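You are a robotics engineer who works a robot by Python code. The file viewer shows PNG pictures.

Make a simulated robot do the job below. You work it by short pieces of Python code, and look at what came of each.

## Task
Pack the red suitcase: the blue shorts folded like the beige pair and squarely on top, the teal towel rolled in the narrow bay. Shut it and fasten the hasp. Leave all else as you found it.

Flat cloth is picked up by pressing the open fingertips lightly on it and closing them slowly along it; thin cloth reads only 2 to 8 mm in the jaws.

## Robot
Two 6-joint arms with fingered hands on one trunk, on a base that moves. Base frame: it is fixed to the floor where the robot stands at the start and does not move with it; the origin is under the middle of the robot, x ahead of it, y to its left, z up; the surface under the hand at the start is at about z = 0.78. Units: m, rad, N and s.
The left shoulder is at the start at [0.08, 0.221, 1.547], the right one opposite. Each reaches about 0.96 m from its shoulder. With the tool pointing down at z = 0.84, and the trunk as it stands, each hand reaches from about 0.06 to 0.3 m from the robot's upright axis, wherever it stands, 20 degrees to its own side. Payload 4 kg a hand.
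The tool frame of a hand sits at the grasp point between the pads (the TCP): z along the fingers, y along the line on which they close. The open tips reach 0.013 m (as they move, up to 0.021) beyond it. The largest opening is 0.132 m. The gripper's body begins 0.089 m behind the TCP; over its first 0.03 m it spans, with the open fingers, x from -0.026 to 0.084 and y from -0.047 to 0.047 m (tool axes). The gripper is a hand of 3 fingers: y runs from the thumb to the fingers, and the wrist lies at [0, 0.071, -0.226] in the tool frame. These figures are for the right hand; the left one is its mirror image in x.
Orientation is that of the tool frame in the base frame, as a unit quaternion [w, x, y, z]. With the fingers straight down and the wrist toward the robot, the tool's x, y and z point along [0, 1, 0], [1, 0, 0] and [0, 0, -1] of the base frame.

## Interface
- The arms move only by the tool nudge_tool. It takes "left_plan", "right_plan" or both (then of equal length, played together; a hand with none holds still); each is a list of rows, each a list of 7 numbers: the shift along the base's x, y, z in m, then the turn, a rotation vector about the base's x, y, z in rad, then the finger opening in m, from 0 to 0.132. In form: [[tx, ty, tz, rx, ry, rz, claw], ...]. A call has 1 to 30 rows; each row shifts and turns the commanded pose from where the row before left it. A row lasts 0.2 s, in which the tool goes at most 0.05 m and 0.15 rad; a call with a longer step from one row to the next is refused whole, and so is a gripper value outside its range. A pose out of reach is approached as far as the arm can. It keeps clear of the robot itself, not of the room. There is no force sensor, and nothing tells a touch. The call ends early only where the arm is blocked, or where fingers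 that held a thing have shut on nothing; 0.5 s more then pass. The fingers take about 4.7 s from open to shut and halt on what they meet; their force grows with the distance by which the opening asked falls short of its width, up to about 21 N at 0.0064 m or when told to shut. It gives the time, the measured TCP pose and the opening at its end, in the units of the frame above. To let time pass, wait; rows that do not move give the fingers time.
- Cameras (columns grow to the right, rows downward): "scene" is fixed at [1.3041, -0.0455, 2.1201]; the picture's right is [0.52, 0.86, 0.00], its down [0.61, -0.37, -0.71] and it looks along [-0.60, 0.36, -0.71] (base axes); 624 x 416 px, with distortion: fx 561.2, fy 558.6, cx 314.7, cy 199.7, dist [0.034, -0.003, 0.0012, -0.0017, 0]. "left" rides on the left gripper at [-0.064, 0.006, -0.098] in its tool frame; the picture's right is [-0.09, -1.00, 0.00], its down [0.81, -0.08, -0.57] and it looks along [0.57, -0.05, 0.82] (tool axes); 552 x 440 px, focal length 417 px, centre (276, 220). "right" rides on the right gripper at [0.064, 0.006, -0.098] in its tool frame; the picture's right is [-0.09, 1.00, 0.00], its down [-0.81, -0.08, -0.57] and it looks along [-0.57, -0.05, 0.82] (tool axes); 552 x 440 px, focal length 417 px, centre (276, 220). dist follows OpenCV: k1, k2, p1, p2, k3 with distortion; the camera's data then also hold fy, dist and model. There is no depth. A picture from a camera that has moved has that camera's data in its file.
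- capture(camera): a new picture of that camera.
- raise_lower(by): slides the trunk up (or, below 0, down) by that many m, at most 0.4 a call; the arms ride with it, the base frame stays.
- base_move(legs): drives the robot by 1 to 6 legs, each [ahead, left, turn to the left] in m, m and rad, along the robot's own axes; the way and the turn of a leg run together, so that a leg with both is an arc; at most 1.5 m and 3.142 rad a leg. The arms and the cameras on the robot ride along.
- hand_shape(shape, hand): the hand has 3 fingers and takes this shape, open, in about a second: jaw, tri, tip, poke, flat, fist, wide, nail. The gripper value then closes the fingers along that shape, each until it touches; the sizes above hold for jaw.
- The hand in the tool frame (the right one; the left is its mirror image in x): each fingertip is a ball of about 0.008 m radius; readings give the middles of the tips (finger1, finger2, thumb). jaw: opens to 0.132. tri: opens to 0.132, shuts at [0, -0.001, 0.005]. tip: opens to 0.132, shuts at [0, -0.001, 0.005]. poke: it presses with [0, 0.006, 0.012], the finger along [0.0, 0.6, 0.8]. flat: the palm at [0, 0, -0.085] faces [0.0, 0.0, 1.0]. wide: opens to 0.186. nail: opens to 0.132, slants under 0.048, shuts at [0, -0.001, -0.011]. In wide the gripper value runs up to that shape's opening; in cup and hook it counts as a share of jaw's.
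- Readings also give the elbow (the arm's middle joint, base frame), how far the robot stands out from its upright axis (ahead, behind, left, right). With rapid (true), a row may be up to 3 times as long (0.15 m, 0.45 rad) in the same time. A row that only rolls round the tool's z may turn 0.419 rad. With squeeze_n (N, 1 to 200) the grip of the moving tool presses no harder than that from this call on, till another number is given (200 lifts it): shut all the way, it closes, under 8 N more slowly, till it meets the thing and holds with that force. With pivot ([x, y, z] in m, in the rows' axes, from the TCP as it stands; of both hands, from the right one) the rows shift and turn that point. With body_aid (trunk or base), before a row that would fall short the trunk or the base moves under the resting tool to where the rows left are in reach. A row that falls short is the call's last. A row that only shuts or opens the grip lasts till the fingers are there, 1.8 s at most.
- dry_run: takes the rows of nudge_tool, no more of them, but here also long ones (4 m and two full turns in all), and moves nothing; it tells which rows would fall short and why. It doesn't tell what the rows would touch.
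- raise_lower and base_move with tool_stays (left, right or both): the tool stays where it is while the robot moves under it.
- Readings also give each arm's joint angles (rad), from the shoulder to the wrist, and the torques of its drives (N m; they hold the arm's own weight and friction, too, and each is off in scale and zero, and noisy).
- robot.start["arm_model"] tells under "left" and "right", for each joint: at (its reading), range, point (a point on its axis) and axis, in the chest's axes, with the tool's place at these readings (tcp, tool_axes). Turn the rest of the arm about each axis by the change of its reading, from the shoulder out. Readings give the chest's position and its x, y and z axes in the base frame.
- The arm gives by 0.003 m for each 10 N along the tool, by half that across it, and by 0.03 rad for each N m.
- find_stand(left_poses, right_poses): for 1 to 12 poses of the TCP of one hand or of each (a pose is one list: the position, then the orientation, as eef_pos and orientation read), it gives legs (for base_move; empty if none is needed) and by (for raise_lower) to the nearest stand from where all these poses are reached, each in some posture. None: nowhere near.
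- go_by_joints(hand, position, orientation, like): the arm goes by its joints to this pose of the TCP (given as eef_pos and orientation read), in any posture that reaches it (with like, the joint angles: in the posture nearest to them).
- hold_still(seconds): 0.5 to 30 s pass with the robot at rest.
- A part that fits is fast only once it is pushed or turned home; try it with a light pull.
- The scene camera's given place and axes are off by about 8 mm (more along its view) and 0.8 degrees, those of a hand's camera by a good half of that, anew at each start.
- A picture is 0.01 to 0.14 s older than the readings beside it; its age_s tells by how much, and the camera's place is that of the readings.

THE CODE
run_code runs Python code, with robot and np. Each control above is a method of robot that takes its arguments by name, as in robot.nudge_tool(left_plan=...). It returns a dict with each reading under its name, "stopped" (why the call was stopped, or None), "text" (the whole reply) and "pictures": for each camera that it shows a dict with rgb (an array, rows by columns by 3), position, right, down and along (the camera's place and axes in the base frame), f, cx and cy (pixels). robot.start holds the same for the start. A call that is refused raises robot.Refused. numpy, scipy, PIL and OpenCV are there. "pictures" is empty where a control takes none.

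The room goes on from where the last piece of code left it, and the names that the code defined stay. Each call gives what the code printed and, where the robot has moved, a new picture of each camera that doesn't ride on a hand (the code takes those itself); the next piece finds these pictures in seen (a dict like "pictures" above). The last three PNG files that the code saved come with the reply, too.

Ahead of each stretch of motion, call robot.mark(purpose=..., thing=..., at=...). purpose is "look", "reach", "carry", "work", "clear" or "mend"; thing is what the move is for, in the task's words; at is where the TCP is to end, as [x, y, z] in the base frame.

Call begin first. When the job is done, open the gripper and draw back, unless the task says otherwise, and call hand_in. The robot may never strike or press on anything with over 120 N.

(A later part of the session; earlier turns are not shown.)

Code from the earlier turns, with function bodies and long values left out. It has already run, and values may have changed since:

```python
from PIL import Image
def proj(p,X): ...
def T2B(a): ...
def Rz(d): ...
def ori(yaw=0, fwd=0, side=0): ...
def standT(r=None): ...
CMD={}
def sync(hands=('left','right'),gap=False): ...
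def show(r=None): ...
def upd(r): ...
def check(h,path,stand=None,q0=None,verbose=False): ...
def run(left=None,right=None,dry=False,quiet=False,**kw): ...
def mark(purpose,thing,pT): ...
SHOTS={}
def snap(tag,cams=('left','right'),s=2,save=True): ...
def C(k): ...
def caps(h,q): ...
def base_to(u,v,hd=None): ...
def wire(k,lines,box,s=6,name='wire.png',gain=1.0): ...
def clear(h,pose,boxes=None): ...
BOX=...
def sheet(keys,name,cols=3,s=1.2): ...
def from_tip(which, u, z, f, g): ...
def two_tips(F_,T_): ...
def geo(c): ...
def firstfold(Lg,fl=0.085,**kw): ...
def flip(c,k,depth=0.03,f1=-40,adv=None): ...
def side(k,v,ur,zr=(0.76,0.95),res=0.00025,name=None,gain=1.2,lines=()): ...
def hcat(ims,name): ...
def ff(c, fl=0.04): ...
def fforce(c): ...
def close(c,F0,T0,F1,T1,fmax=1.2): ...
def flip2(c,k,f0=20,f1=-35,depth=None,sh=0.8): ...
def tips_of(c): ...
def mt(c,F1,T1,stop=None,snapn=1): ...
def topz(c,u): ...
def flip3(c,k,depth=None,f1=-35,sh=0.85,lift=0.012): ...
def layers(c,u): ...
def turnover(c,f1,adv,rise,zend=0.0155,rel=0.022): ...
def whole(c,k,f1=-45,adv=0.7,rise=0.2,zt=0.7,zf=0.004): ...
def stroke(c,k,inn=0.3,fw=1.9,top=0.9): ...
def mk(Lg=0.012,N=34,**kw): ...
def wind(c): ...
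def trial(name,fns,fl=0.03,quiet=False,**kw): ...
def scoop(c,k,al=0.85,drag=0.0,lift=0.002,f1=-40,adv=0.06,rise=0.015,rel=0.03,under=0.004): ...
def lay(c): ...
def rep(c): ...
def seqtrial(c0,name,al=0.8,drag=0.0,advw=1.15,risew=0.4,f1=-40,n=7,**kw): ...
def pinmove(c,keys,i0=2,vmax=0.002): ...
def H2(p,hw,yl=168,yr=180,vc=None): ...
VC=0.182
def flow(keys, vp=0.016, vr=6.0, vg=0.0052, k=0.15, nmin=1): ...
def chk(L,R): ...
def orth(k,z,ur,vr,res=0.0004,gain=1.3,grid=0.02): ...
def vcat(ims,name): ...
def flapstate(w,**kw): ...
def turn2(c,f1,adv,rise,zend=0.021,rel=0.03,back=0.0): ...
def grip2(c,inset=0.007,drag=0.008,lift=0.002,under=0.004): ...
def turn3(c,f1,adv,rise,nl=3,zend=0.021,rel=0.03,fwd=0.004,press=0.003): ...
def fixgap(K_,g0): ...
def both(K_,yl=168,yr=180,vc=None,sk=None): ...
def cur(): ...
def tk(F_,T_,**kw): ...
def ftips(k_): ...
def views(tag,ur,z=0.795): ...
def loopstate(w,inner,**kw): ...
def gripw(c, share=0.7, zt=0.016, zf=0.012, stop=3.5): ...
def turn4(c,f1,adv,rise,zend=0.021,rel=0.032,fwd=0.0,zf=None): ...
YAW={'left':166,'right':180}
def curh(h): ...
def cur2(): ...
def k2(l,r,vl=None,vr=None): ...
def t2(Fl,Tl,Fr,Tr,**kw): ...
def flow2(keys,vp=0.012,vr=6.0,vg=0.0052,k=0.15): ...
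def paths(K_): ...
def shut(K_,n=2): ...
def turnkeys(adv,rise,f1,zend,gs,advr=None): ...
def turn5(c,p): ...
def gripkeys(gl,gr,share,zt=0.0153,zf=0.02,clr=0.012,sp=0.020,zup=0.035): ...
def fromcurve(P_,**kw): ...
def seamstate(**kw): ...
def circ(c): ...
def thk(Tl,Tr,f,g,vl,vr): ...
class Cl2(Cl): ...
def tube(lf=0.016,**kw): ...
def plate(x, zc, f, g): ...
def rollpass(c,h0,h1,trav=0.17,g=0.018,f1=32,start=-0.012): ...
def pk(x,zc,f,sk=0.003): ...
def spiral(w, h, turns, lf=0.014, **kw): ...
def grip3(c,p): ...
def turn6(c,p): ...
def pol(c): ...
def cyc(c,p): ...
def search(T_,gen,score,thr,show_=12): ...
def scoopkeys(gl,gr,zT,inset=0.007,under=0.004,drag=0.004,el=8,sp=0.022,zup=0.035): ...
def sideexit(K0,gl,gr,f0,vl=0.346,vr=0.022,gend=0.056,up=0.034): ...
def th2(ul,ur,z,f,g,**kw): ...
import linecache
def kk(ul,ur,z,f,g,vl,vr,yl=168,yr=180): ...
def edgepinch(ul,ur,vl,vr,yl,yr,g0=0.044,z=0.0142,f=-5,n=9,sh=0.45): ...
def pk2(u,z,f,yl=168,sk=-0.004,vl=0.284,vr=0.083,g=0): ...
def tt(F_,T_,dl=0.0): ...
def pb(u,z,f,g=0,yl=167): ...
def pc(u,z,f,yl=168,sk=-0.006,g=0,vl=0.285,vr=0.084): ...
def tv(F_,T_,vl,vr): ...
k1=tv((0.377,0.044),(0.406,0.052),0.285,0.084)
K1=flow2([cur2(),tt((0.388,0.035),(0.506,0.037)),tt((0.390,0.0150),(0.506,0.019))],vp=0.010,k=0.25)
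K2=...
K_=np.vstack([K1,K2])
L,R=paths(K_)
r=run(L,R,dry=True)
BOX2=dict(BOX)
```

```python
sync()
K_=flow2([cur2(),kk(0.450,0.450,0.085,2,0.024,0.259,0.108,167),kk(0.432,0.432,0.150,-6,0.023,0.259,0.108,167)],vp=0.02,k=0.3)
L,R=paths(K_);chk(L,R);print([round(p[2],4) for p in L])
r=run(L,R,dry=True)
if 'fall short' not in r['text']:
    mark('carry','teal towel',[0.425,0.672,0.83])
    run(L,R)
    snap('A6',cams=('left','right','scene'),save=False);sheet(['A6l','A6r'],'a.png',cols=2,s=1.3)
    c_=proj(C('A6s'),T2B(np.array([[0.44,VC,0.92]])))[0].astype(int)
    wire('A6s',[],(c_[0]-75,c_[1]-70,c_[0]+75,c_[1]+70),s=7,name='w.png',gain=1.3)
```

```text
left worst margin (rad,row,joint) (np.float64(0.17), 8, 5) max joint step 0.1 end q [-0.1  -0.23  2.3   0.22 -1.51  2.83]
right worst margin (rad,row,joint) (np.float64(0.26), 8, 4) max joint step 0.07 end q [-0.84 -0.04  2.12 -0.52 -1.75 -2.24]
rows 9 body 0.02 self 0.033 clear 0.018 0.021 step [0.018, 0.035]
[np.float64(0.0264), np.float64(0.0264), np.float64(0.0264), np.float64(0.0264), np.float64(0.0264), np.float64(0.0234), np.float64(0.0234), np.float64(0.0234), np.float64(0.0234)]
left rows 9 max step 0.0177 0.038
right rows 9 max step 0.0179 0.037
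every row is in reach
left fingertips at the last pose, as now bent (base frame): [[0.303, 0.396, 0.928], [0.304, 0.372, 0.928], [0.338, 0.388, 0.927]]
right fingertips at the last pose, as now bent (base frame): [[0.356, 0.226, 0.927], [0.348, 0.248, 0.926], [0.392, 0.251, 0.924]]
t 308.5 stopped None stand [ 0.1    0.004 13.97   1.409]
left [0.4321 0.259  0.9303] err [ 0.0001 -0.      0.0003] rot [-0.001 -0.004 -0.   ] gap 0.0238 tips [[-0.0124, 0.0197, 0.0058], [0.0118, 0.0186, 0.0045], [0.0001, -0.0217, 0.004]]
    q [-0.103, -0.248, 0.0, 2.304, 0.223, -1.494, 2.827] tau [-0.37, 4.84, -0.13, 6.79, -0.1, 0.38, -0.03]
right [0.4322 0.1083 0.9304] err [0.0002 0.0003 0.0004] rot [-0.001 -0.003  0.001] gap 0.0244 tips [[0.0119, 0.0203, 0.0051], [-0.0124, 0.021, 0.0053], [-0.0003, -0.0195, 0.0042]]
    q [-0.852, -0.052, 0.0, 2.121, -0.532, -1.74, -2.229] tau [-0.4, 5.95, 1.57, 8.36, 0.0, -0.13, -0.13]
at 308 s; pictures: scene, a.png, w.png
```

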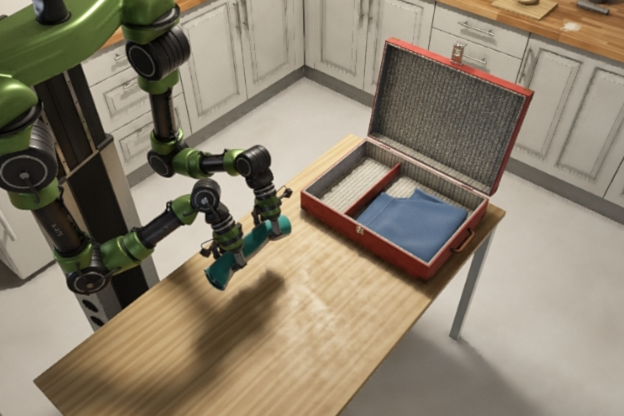

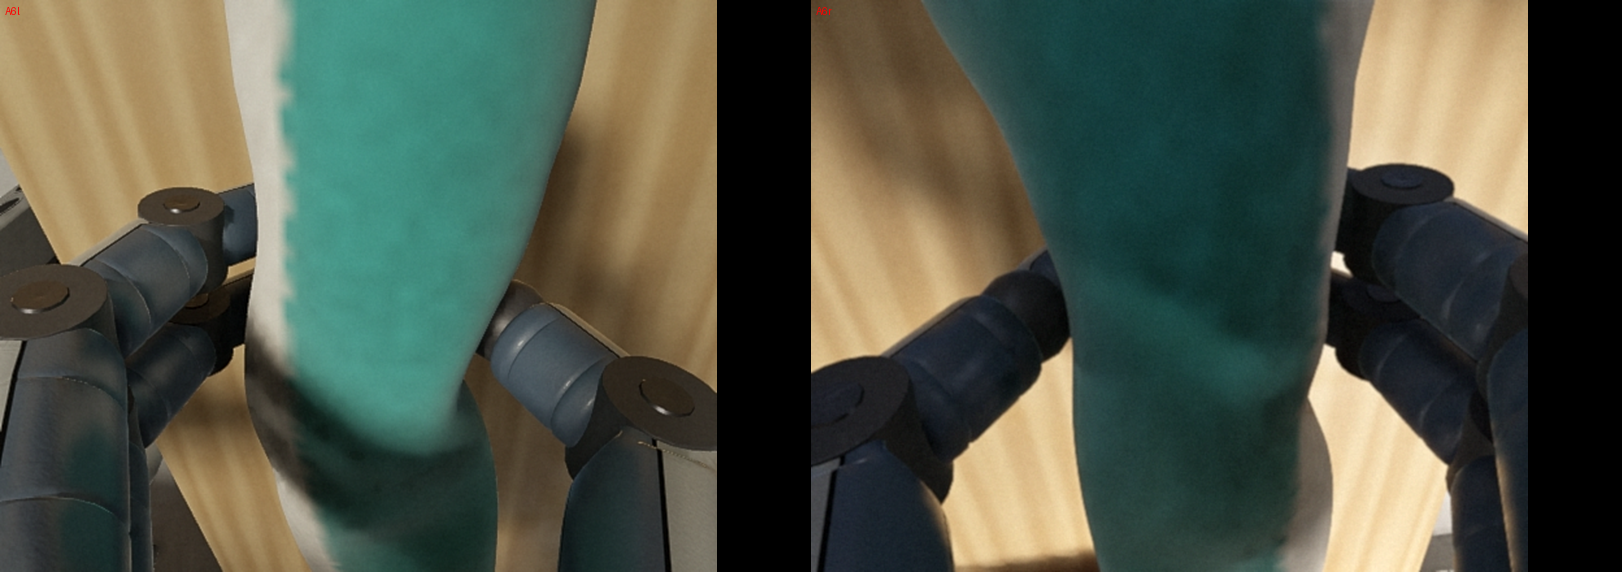

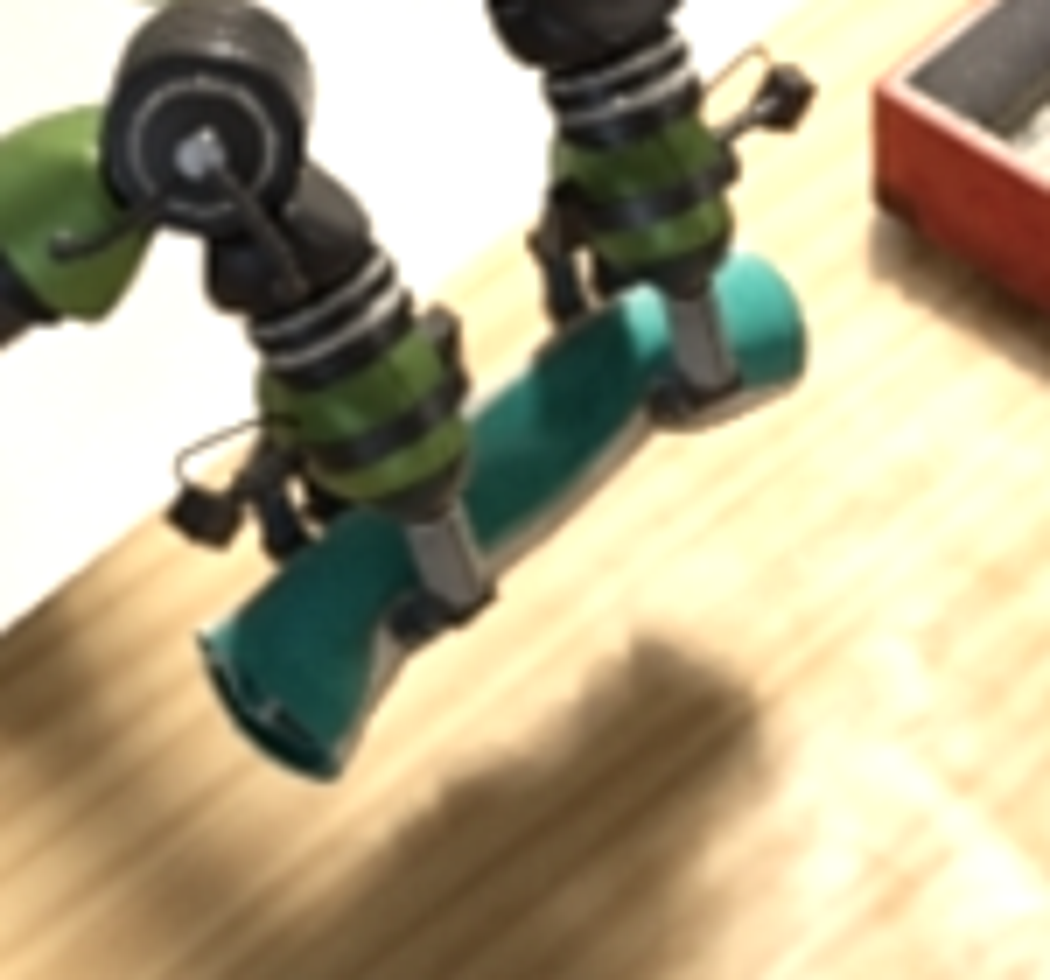

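```python
leg=base_to(0.10,0.468);print(leg)
r=upd(robot.base_move(legs=[leg]));sync();show();print(r['text'][-200:])
snap('A7',cams=('left','right','scene'),save=False);sheet(['A7l','A7r'],'a.png',cols=2,s=1.3)
c_=proj(C('A7s'),T2B(np.array([[0.46,0.66,0.9]])))[0].astype(int)
wire('A7s',[],(c_[0]-85,c_[1]-80,c_[0]+85,c_[1]+80),s=6,name='w.png',gain=1.3)
```

```text
[0.11918916409931715, 0.45038110980566964, 0.0]
t 311.4 stopped None stand [ 0.113  0.455 14.306  1.409]
left [0.4431 0.7127 0.9307] err [0. 0. 0.] rot [0. 0. 0.] gap 0.0234 tips [[-0.0124, 0.0197, 0.0058], [0.012, 0.0187, 0.006], [-0.0003, -0.0209, 0.0036]]
    q [-0.105, -0.248, 0.0, 2.304, 0.222, -1.496, 2.827] tau [-0.02, 4.38, -0.17, 6.49, -0.01, 0.52, -0.07]
right [0.4443 0.5617 0.9305] err [0. 0. 0.] rot [0. 0. 0.] gap 0.0241 tips [[0.0119, 0.0203, 0.0051], [-0.0126, 0.0202, 0.0048], [-0.0003, -0.0195, 0.0042]]
    q [-0.852, -0.054, 0.0, 2.121, -0.532, -1.742, -2.227] tau [-1.47, 6.6, 1.58, 7.91, -0.18, -0.09, -0.06]
heading: [-0.0437, 0.4725, 0.587]
stands out: [0.45, 0.29, 0.3, 0.32]
chest position: [-0.0433, 0.4672, 1.4092]
chest axes: [[0.8338, 0.552, -0.0008], [-0.552, 0.8338, 0.0015], [0.0015, -0.0009, 1.0]]
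at 311 s; pictures: scene, a.png, w.png
```

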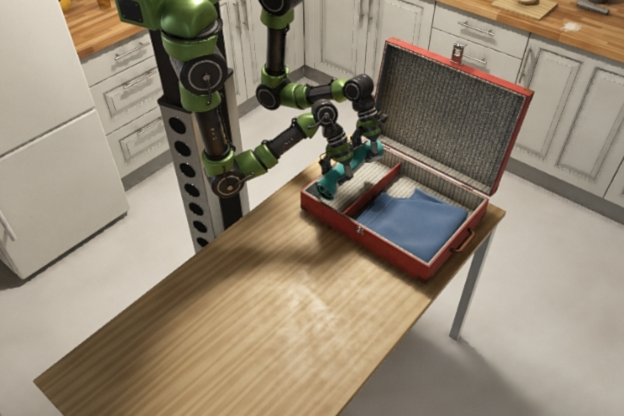

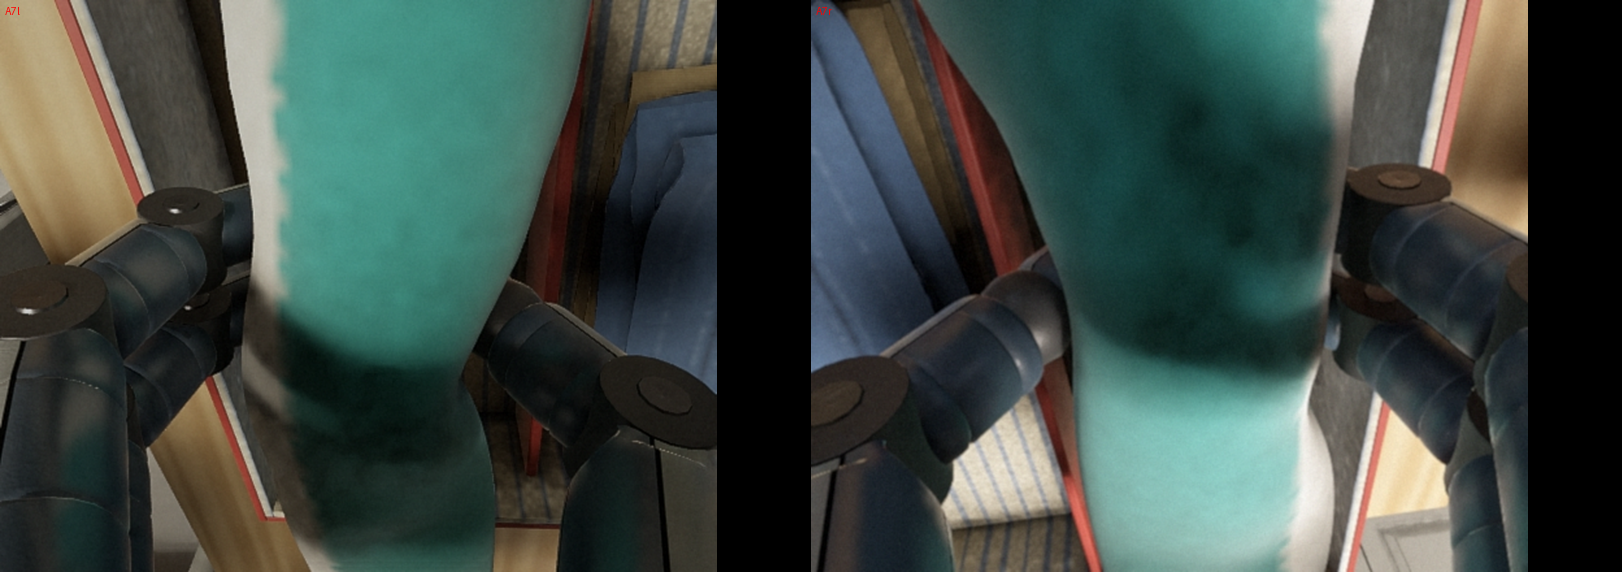

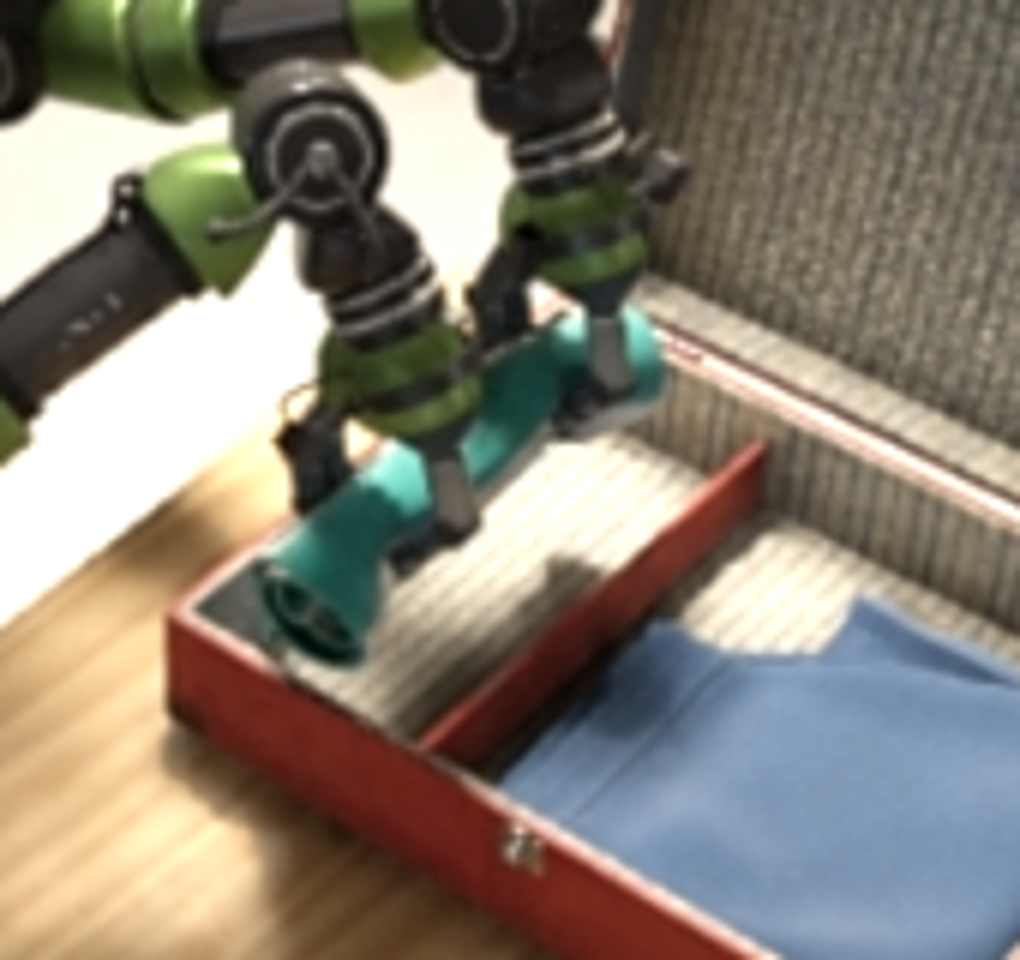

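```python
hcat([orth('A7'+k,0.865,(0.33,0.40),(0.47,0.87),res=0.0004,gain=1.2) for k in 'lr'],'o.png') if False else None
vcat([orth('A7'+k,0.865,(0.33,0.41),(0.47,0.87),res=0.0003,gain=1.2) for k in 'lr']+[orth('A7'+k,0.84,(0.47,0.55),(0.47,0.87),res=0.0003,gain=1.6) for k in 'lr'],'o.png')
```

```text
at 311 s; pictures: o.png
```

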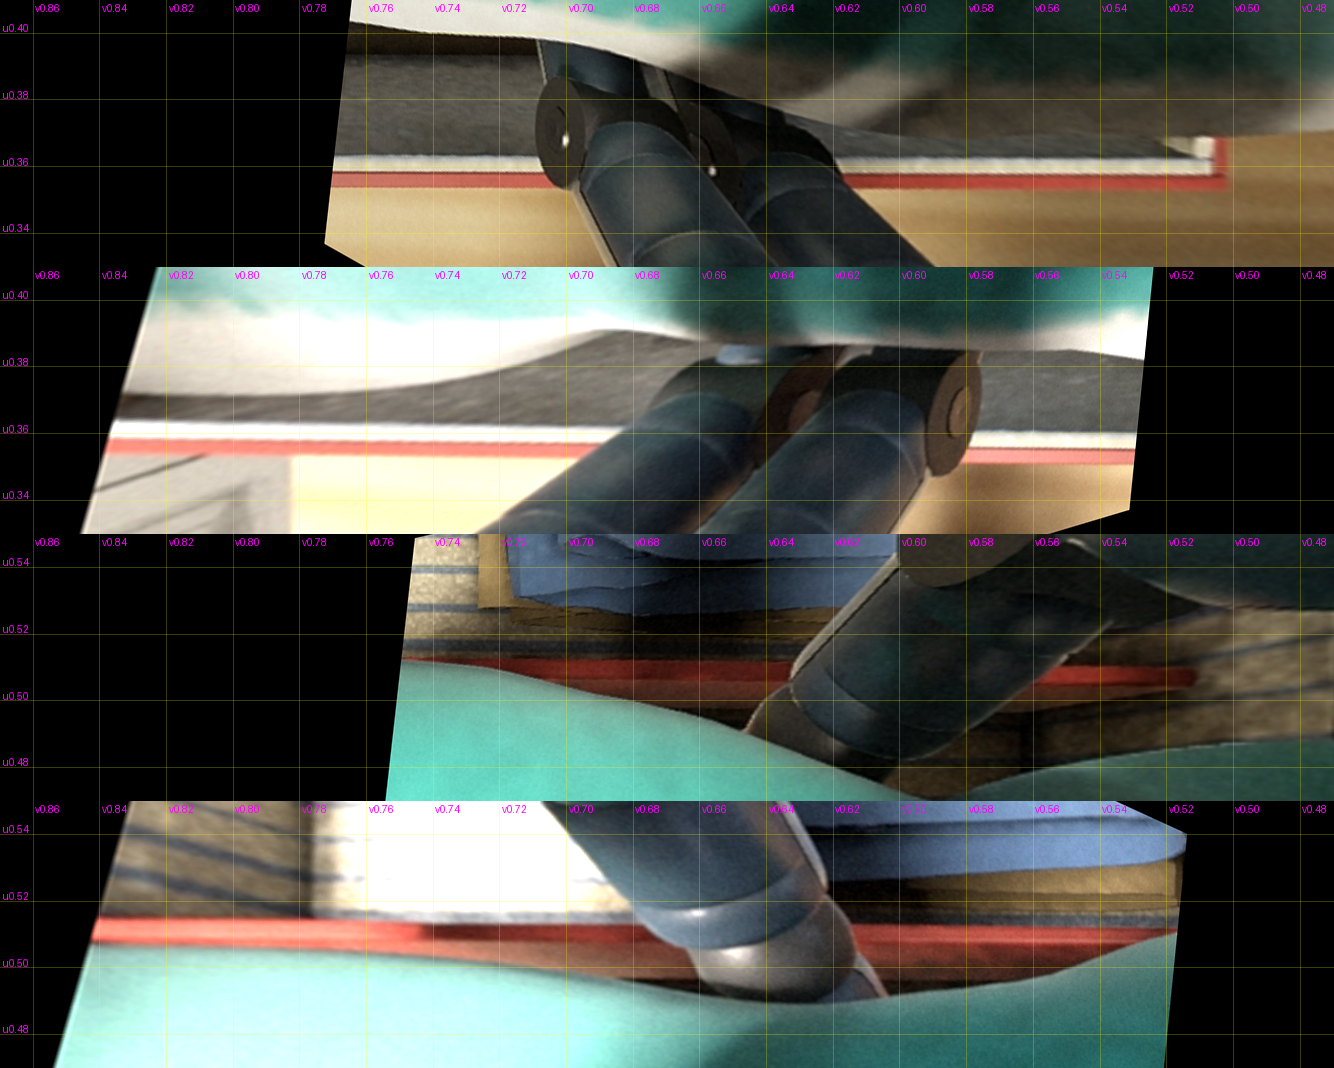

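```python
BOX.update(BOX2)
def pd(u,z,f,g,yl=172): return kk(u,u,z-0.78,f,g,0.7505,0.5995,yl,180)
g0=CMD['left'][2]
K_=flow2([cur2(),pd(0.436,0.898,-10,g0,170),pd(0.429,0.86,-16,g0),pd(0.4245,0.827,-20,g0)],vp=0.012,k=0.25)
L,R=paths(K_);chk(L,R)
st=standT();q=check('left',L)[-1]
def armclear(h,q,st,boxes):
    out=9,None
    for n,a,b,r in caps(h,q):
        for t in np.linspace(0,1,6):
            x=a+(b-a)*t;x=np.array([st[0],st[1],st[3]])+Rz(st[2])@x
            for bn,bx in boxes.items():
                bx=np.array(bx);d=np.linalg.norm(np.maximum(0,np.maximum(bx[:,0]-x,x-bx[:,1])))-r
                if d<out[0]: out=(round(float(d),3),(n,bn))
    return out
print(armclear('left',q,st,{'lid':BOX['lid']}))
r=run(L,R,dry=True)
if 'fall short' not in r['text']:
    run(L,R)
    snap('A8',cams=('left','right','scene'),save=False);sheet(['A8l','A8r'],'a.png',cols=2,s=1.3)
    c_=proj(C('A8s'),T2B(np.array([[0.46,0.66,0.86]])))[0].astype(int)
    wire('A8s',[],(c_[0]-75,c_[1]-70,c_[0]+75,c_[1]+70),s=7,name='w.png',gain=1.3)
```

```text
left worst margin (rad,row,joint) (np.float64(0.18), 0, 5) max joint step 0.04 end q [-0.01 -0.18  1.96  0.17 -1.46  2.79]
right worst margin (rad,row,joint) (np.float64(0.26), 0, 4) max joint step 0.04 end q [-0.8   0.03  1.74 -0.3  -1.59 -2.12]
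rows 14 body 0.001 self 0.029 clear 0.009 0.009 step [0.011, 0.03]
left worst margin (rad,row,joint) (np.float64(0.18), 0, 5) max joint step 0.04 end q [-0.01 -0.18  1.96  0.17 -1.46  2.79]
(0.015, ('cam', 'lid'))
left rows 14 max step 0.0116 0.034
right rows 14 max step 0.0116 0.031
every row is in reach
left fingertips at the last pose, as now bent (base frame): [[0.131, 0.857, 0.828], [0.136, 0.834, 0.828], [0.172, 0.853, 0.816]]
right fingertips at the last pose, as now bent (base frame): [[0.188, 0.689, 0.829], [0.18, 0.712, 0.829], [0.22, 0.713, 0.816]]
t 314.7 stopped None stand [ 0.113  0.459 14.311  1.409]
left [0.4247 0.7526 0.8266] err [ 0.0002  0.0021 -0.0004] rot [-0.001 -0.001 -0.004] gap 0.0231 tips [[-0.0124, 0.0197, 0.0058], [0.0124, 0.0201, 0.0049], [-0.0003, -0.0209, 0.0036]]
    q [-0.019, -0.192, 0.0, 1.958, 0.169, -1.45, 2.791] tau [0.05, 6.0, 0.23, 6.63, -0.14, 0.36, -0.04]
right [0.4245 0.6019 0.8266] err [-0.      0.0024 -0.0004] rot [-0.    -0.002 -0.   ] gap 0.0244 tips [[0.0119, 0.0203, 0.0051], [-0.0126, 0.0202, 0.0048], [0.0004, -0.02, 0.0026]]
    q [-0.808, 0.017, 0.0, 1.747, -0.305, -1.583, -2.115] tau [-0.43, 7.79, 1.69, 8.14, 0.07, -0.19, -0.16]
at 315 s; pictures: scene, a.png, w.png
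```

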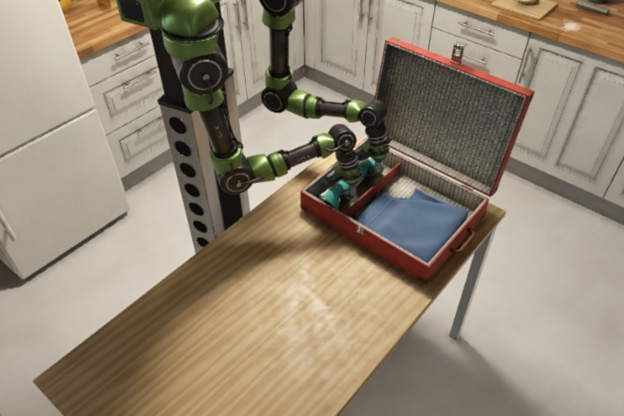

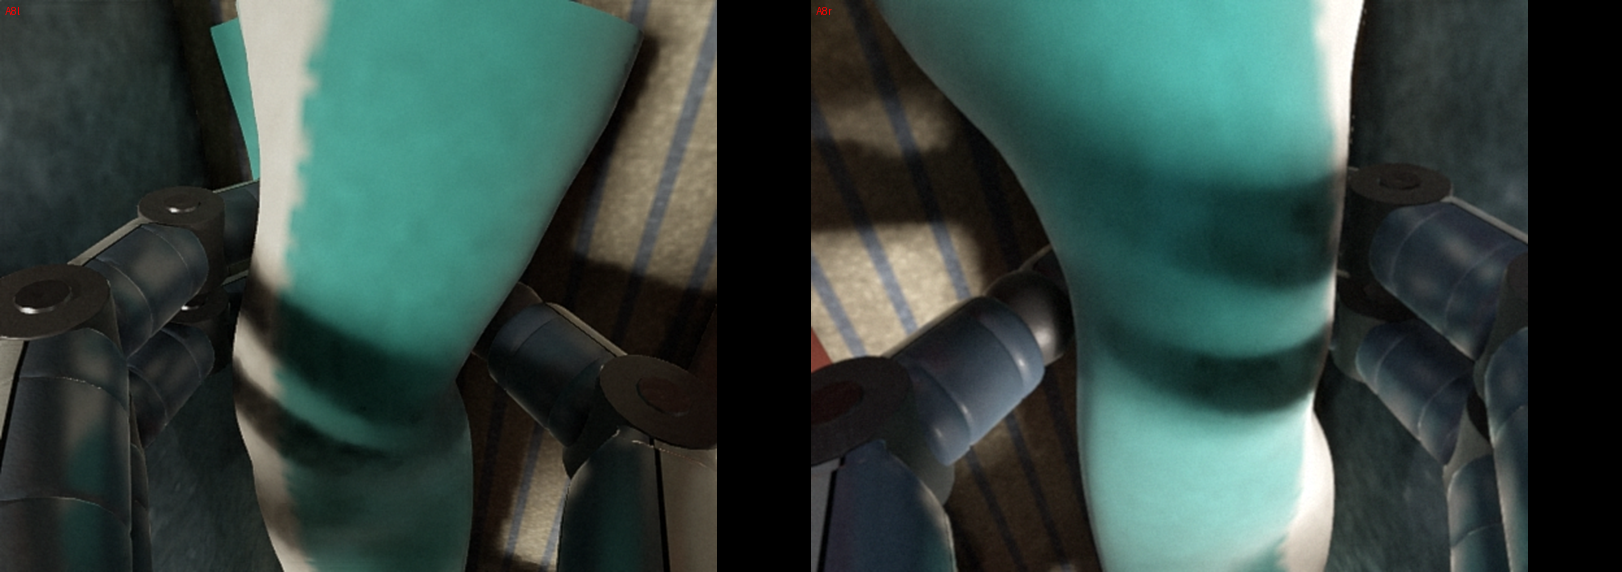

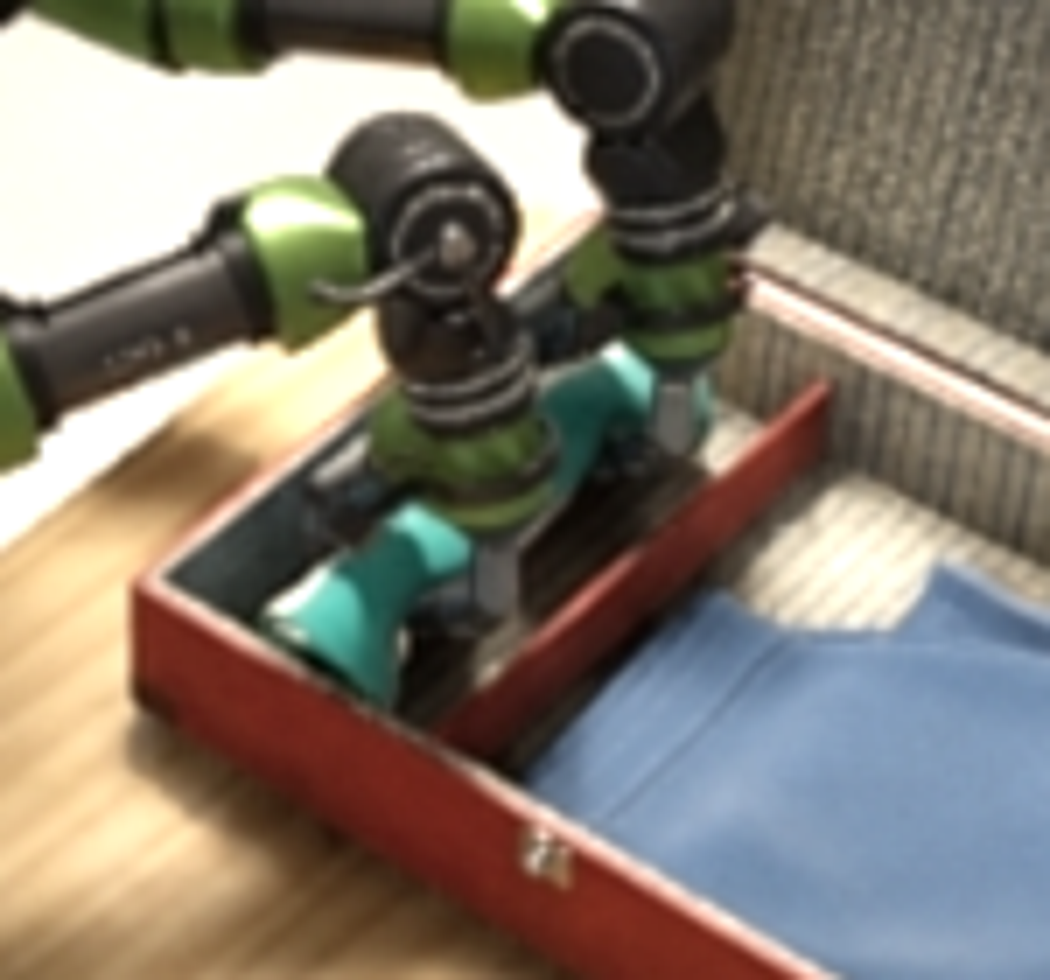

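```python
K_=flow2([cur2(),pd(0.4255,0.822,-19,0.046),pd(0.428,0.825,-17,0.064),pd(0.429,0.841,-16,0.077),pd(0.432,0.864,-14,0.086),pd(0.442,0.925,-8,0.086)],vp=0.012,vg=0.0052,k=0.1)
L,R=paths(K_);chk(L,R);print([(round(p[0][2],3),round(p[2],3),*clear('right',p)) for p in R])
r=run(L,R,dry=True)
if 'fall short' not in r['text']:
    mark('clear','teal towel',[0.442,0.675,0.925])
    run(L,R)
    snap('A9',cams=('left','right','scene'),save=False);sheet(['A9l','A9r'],'a.png',cols=2,s=1.5)
    c_=proj(C('A9s'),T2B(np.array([[0.46,0.66,0.86]])))[0].astype(int)
    wire('A9s',[],(c_[0]-75,c_[1]-70,c_[0]+75,c_[1]+70),s=7,name='w.png',gain=1.3)
    vcat([orth('A9'+k,0.815,(0.35,0.53),(0.49,0.86),res=0.0003) for k in 'lr'],'o.png')
```

```text
left worst margin (rad,row,joint) (np.float64(0.19), 18, 5) max joint step 0.04 end q [ 0.   -0.2   2.26  0.22 -1.54  2.81]
right worst margin (rad,row,joint) (np.float64(0.24), 19, 4) max joint step 0.03 end q [-0.87  0.04  2.01 -0.51 -1.76 -2.19]
rows 20 body -0.001 self 0.028 clear 0.001 0.0 step [0.012, 0.018]
[(np.float64(0.826), np.float64(0.023), np.float64(0.009), 'div'), (np.float64(0.825), np.float64(0.03), np.float64(0.007), 'div'), (np.float64(0.823), np.float64(0.035), np.float64(0.006), 'div'), (np.float64(0.822), np.float64(0.039), np.float64(0.005), 'div'), (np.float64(0.822), np.float64(0.044), np.float64(0.004), 'div'), (np.float64(0.822), np.float64(0.049), np.float64(0.003), 'div'), (np.float64(0.823), np.float64(0.054), np.float64(0.002), 'div'), (np.float64(0.824), np.float64(0.059), np.float64(0.001), 'div'), (np.float64(0.825), np.float64(0.064), np.float64(0.0), 'div'), (np.float64(0.828), np.float64(0.069), np.float64(0.001), 'div'), (np.float64(0.835), np.float64(0.074), np.float64(0.002), 'div'), (np.float64(0.843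), np.float64(0.078), np.float64(0.003), 'div'), (np.float64(0.855), np.float64(0.084), np.float64(0.006), 'div'), (np.float64(0.866), np.float64(0.084), np.float64(0.011), 'near'), (np.float64(0.877), np.float64(0.084), np.float64(0.018), 'near'), (np.float64(0.888), np.float64(0.084), np.float64(0.027), 'near'), (np.float64(0.9), np.float64(0.084), np.float64(0.036), 'near'), (np.float64(0.911), np.float64(0.084), np.float64(0.046), 'near'), (np.float64(0.921), np.float64(0.084), np.float64(0.055), 'near'), (np.float64(0.925), np.float64(0.084), np.float64(0.059), 'near')]
left rows 20 max step 0.0118 0.019
right rows 20 max step 0.0118 0.019
every row is in reach
left fingertips at the last pose, as now bent (base frame): [[0.148, 0.863, 0.922], [0.152, 0.84, 0.923], [0.19, 0.859, 0.918]]
right fingertips at the last pose, as now bent (base frame): [[0.204, 0.695, 0.922], [0.196, 0.718, 0.922], [0.238, 0.72, 0.919]]
t 319.4 stopped None stand [ 0.113  0.459 14.311  1.409]
left [0.4416 0.7525 0.9243] err [-0.0004  0.002  -0.0007] rot [-0.003  0.004 -0.004] gap 0.0815 tips [[-0.0116, 0.0499, 0.0047], [0.0115, 0.0502, 0.0046], [-0.0001, -0.0505, 0.0043]]
    q [0.007, -0.215, 0.0, 2.262, 0.223, -1.534, 2.8] tau [0.07, 5.3, 0.46, 6.75, 0.06, 0.48, -0.08]
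right [0.4416 0.6019 0.9249] err [-0.0004  0.0024 -0.0001] rot [-0.003  0.003 -0.   ] gap 0.0845 tips [[0.0114, 0.0484, 0.0061], [-0.0126, 0.0484, 0.0056], [-0.0001, -0.0508, 0.0043]]
    q [-0.881, 0.038, 0.0, 2.007, -0.511, -1.761, -2.182] tau [-0.77, 7.51, 1.75, 8.2, -0.05, -0.07, -0.14]
at 319 s; pictures: scene, a.png, w.png, o.png
```

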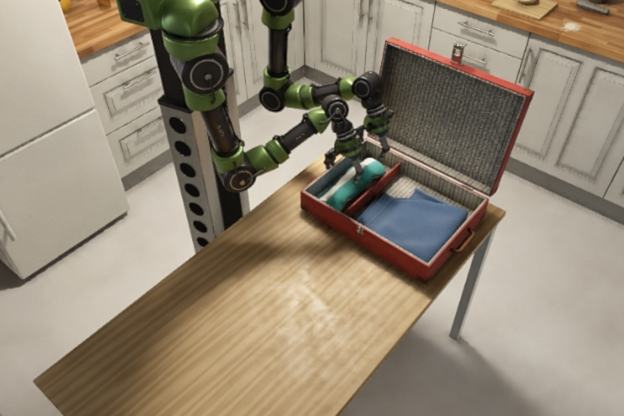

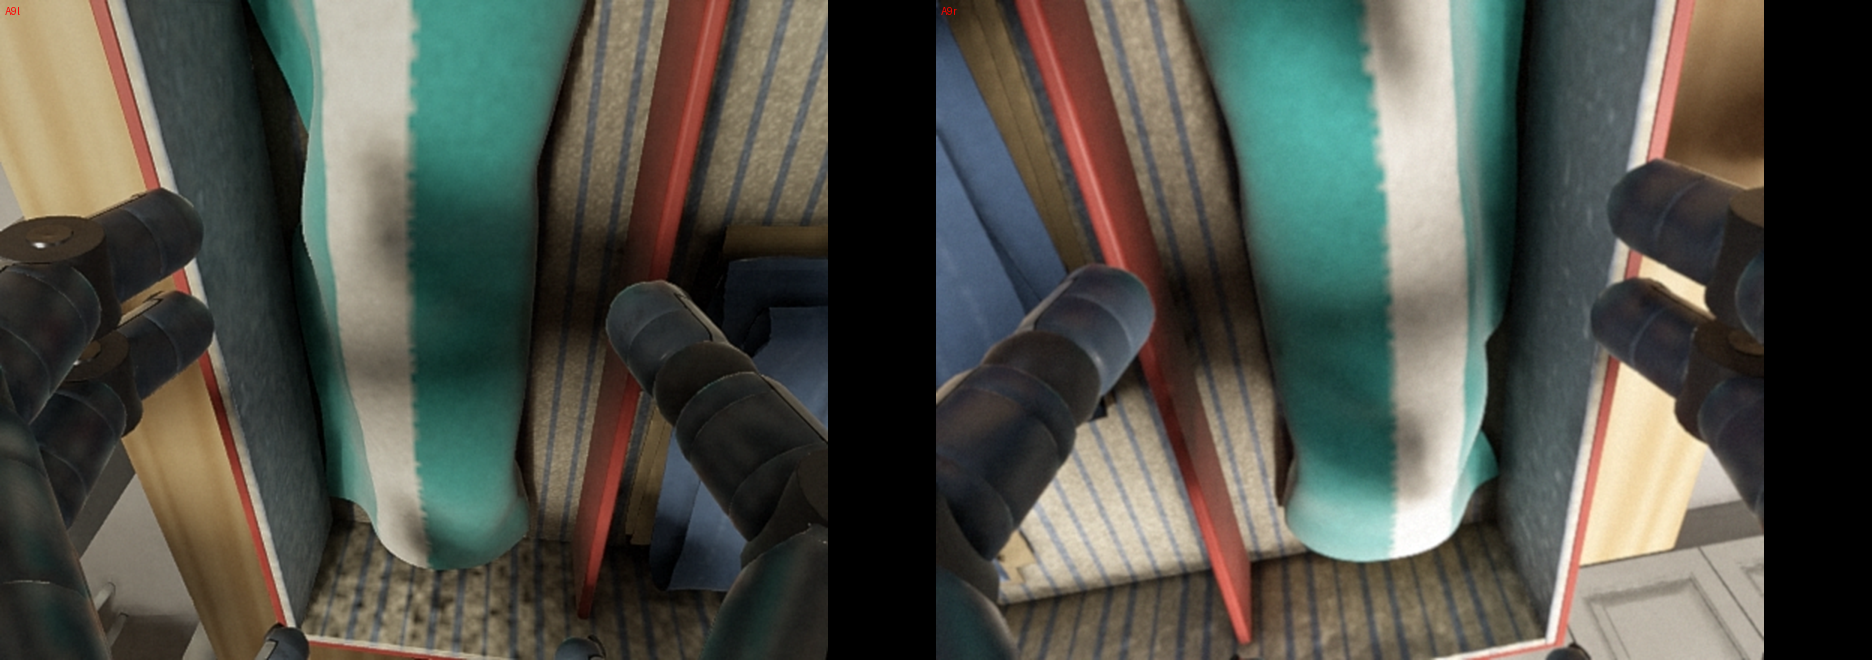

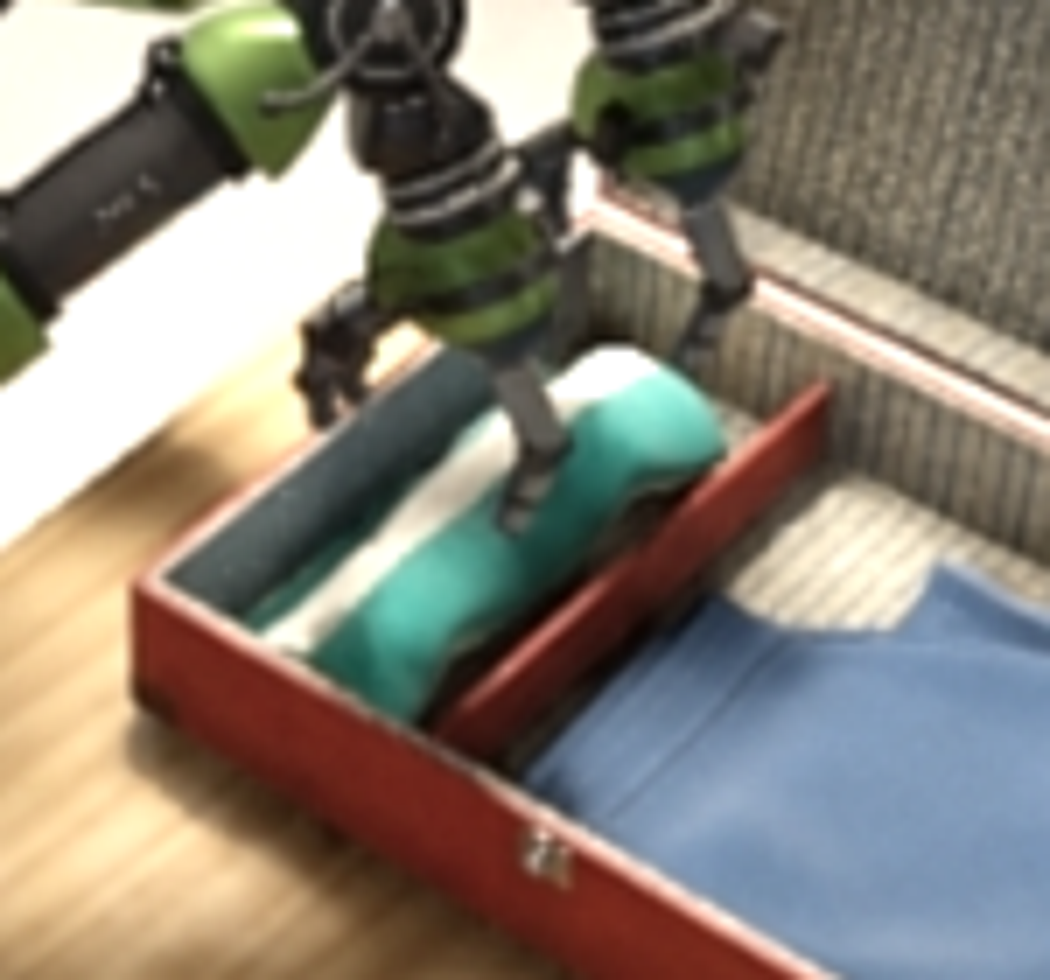

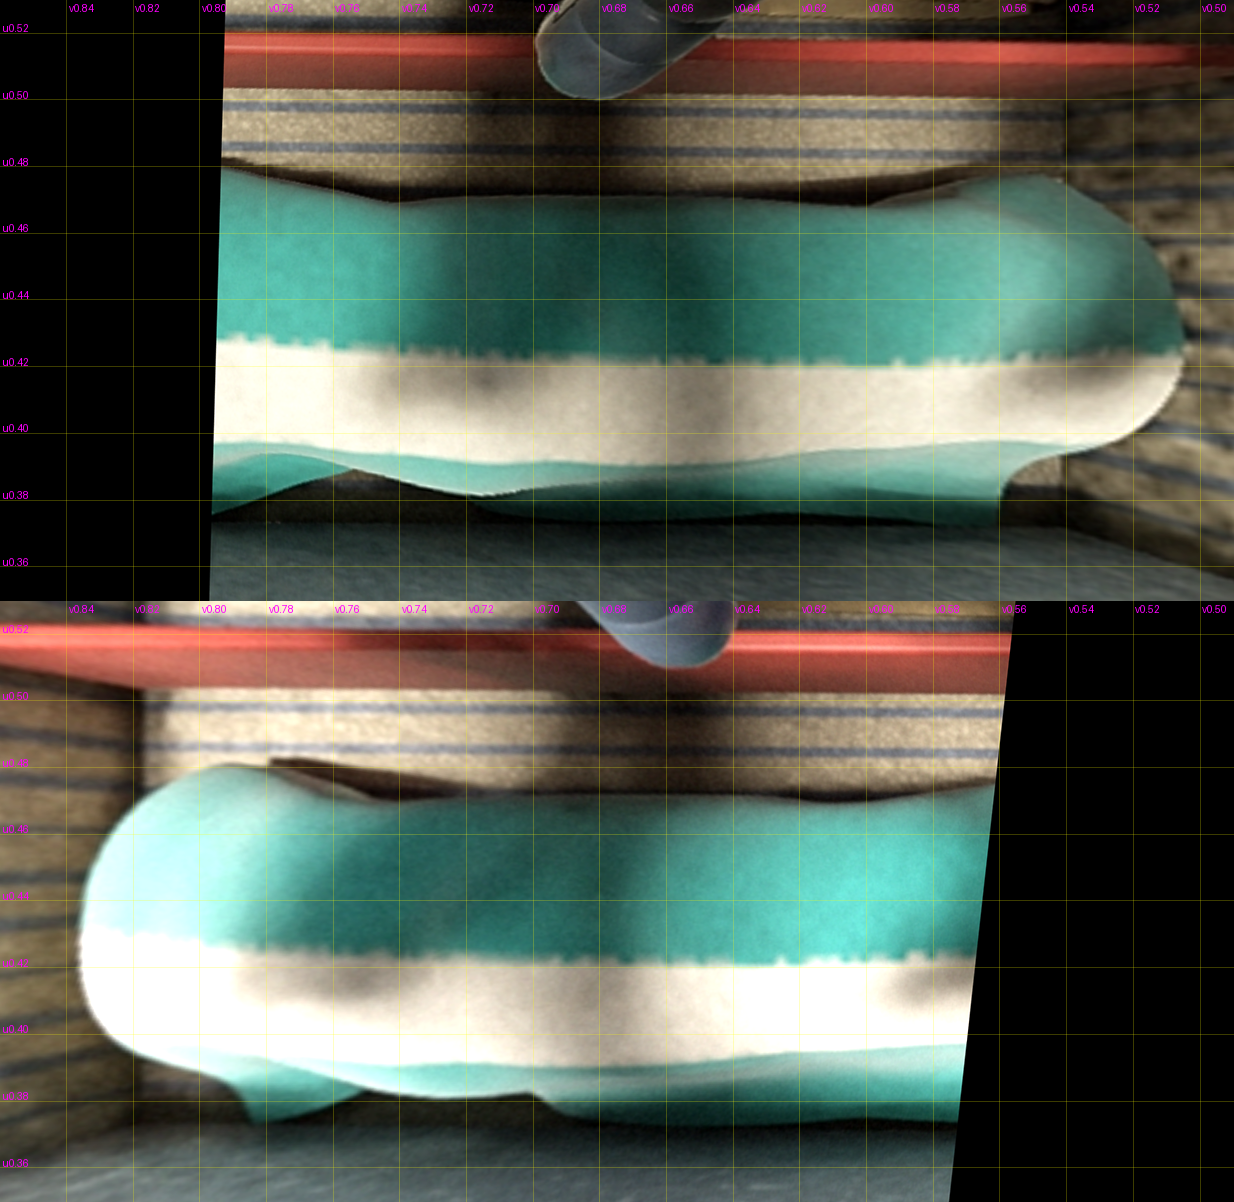

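```python
ims=[robot.capture(camera='scene')['pictures']['scene']['rgb'].astype(float) for i in range(12)]
avg=np.mean(ims,0);SHOTS['B0s']=dict(SHOTS['A9s']);SHOTS['B0s']['rgb']=avg.astype(np.uint8)
Image.fromarray(avg.astype(np.uint8)).crop((430,25,490,85)).resize((1080,1080),Image.BICUBIC).save('a.png')
Image.fromarray(avg.astype(np.uint8)).crop((280,20,560,300)).resize((1400,1400),Image.BICUBIC).save('b.png')
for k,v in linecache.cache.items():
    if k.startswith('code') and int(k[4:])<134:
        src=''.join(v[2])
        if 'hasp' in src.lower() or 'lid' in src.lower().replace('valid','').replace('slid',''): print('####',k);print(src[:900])
```

```text
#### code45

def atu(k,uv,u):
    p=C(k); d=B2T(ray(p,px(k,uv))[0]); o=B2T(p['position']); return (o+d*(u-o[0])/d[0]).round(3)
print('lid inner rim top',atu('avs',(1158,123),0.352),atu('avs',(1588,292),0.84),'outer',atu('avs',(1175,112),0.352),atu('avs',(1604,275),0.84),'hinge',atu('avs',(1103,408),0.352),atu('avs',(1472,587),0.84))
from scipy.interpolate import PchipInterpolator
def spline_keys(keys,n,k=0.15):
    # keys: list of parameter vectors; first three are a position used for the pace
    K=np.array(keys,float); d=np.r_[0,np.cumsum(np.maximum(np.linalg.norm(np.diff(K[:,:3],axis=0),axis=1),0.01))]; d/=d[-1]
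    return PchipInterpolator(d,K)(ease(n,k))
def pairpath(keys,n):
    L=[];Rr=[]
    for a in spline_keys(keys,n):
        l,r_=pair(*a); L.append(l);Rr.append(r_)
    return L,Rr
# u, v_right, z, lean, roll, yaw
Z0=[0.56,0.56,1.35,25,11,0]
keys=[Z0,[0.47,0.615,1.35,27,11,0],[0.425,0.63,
at 319 s; pictures: a.png, b.png
```

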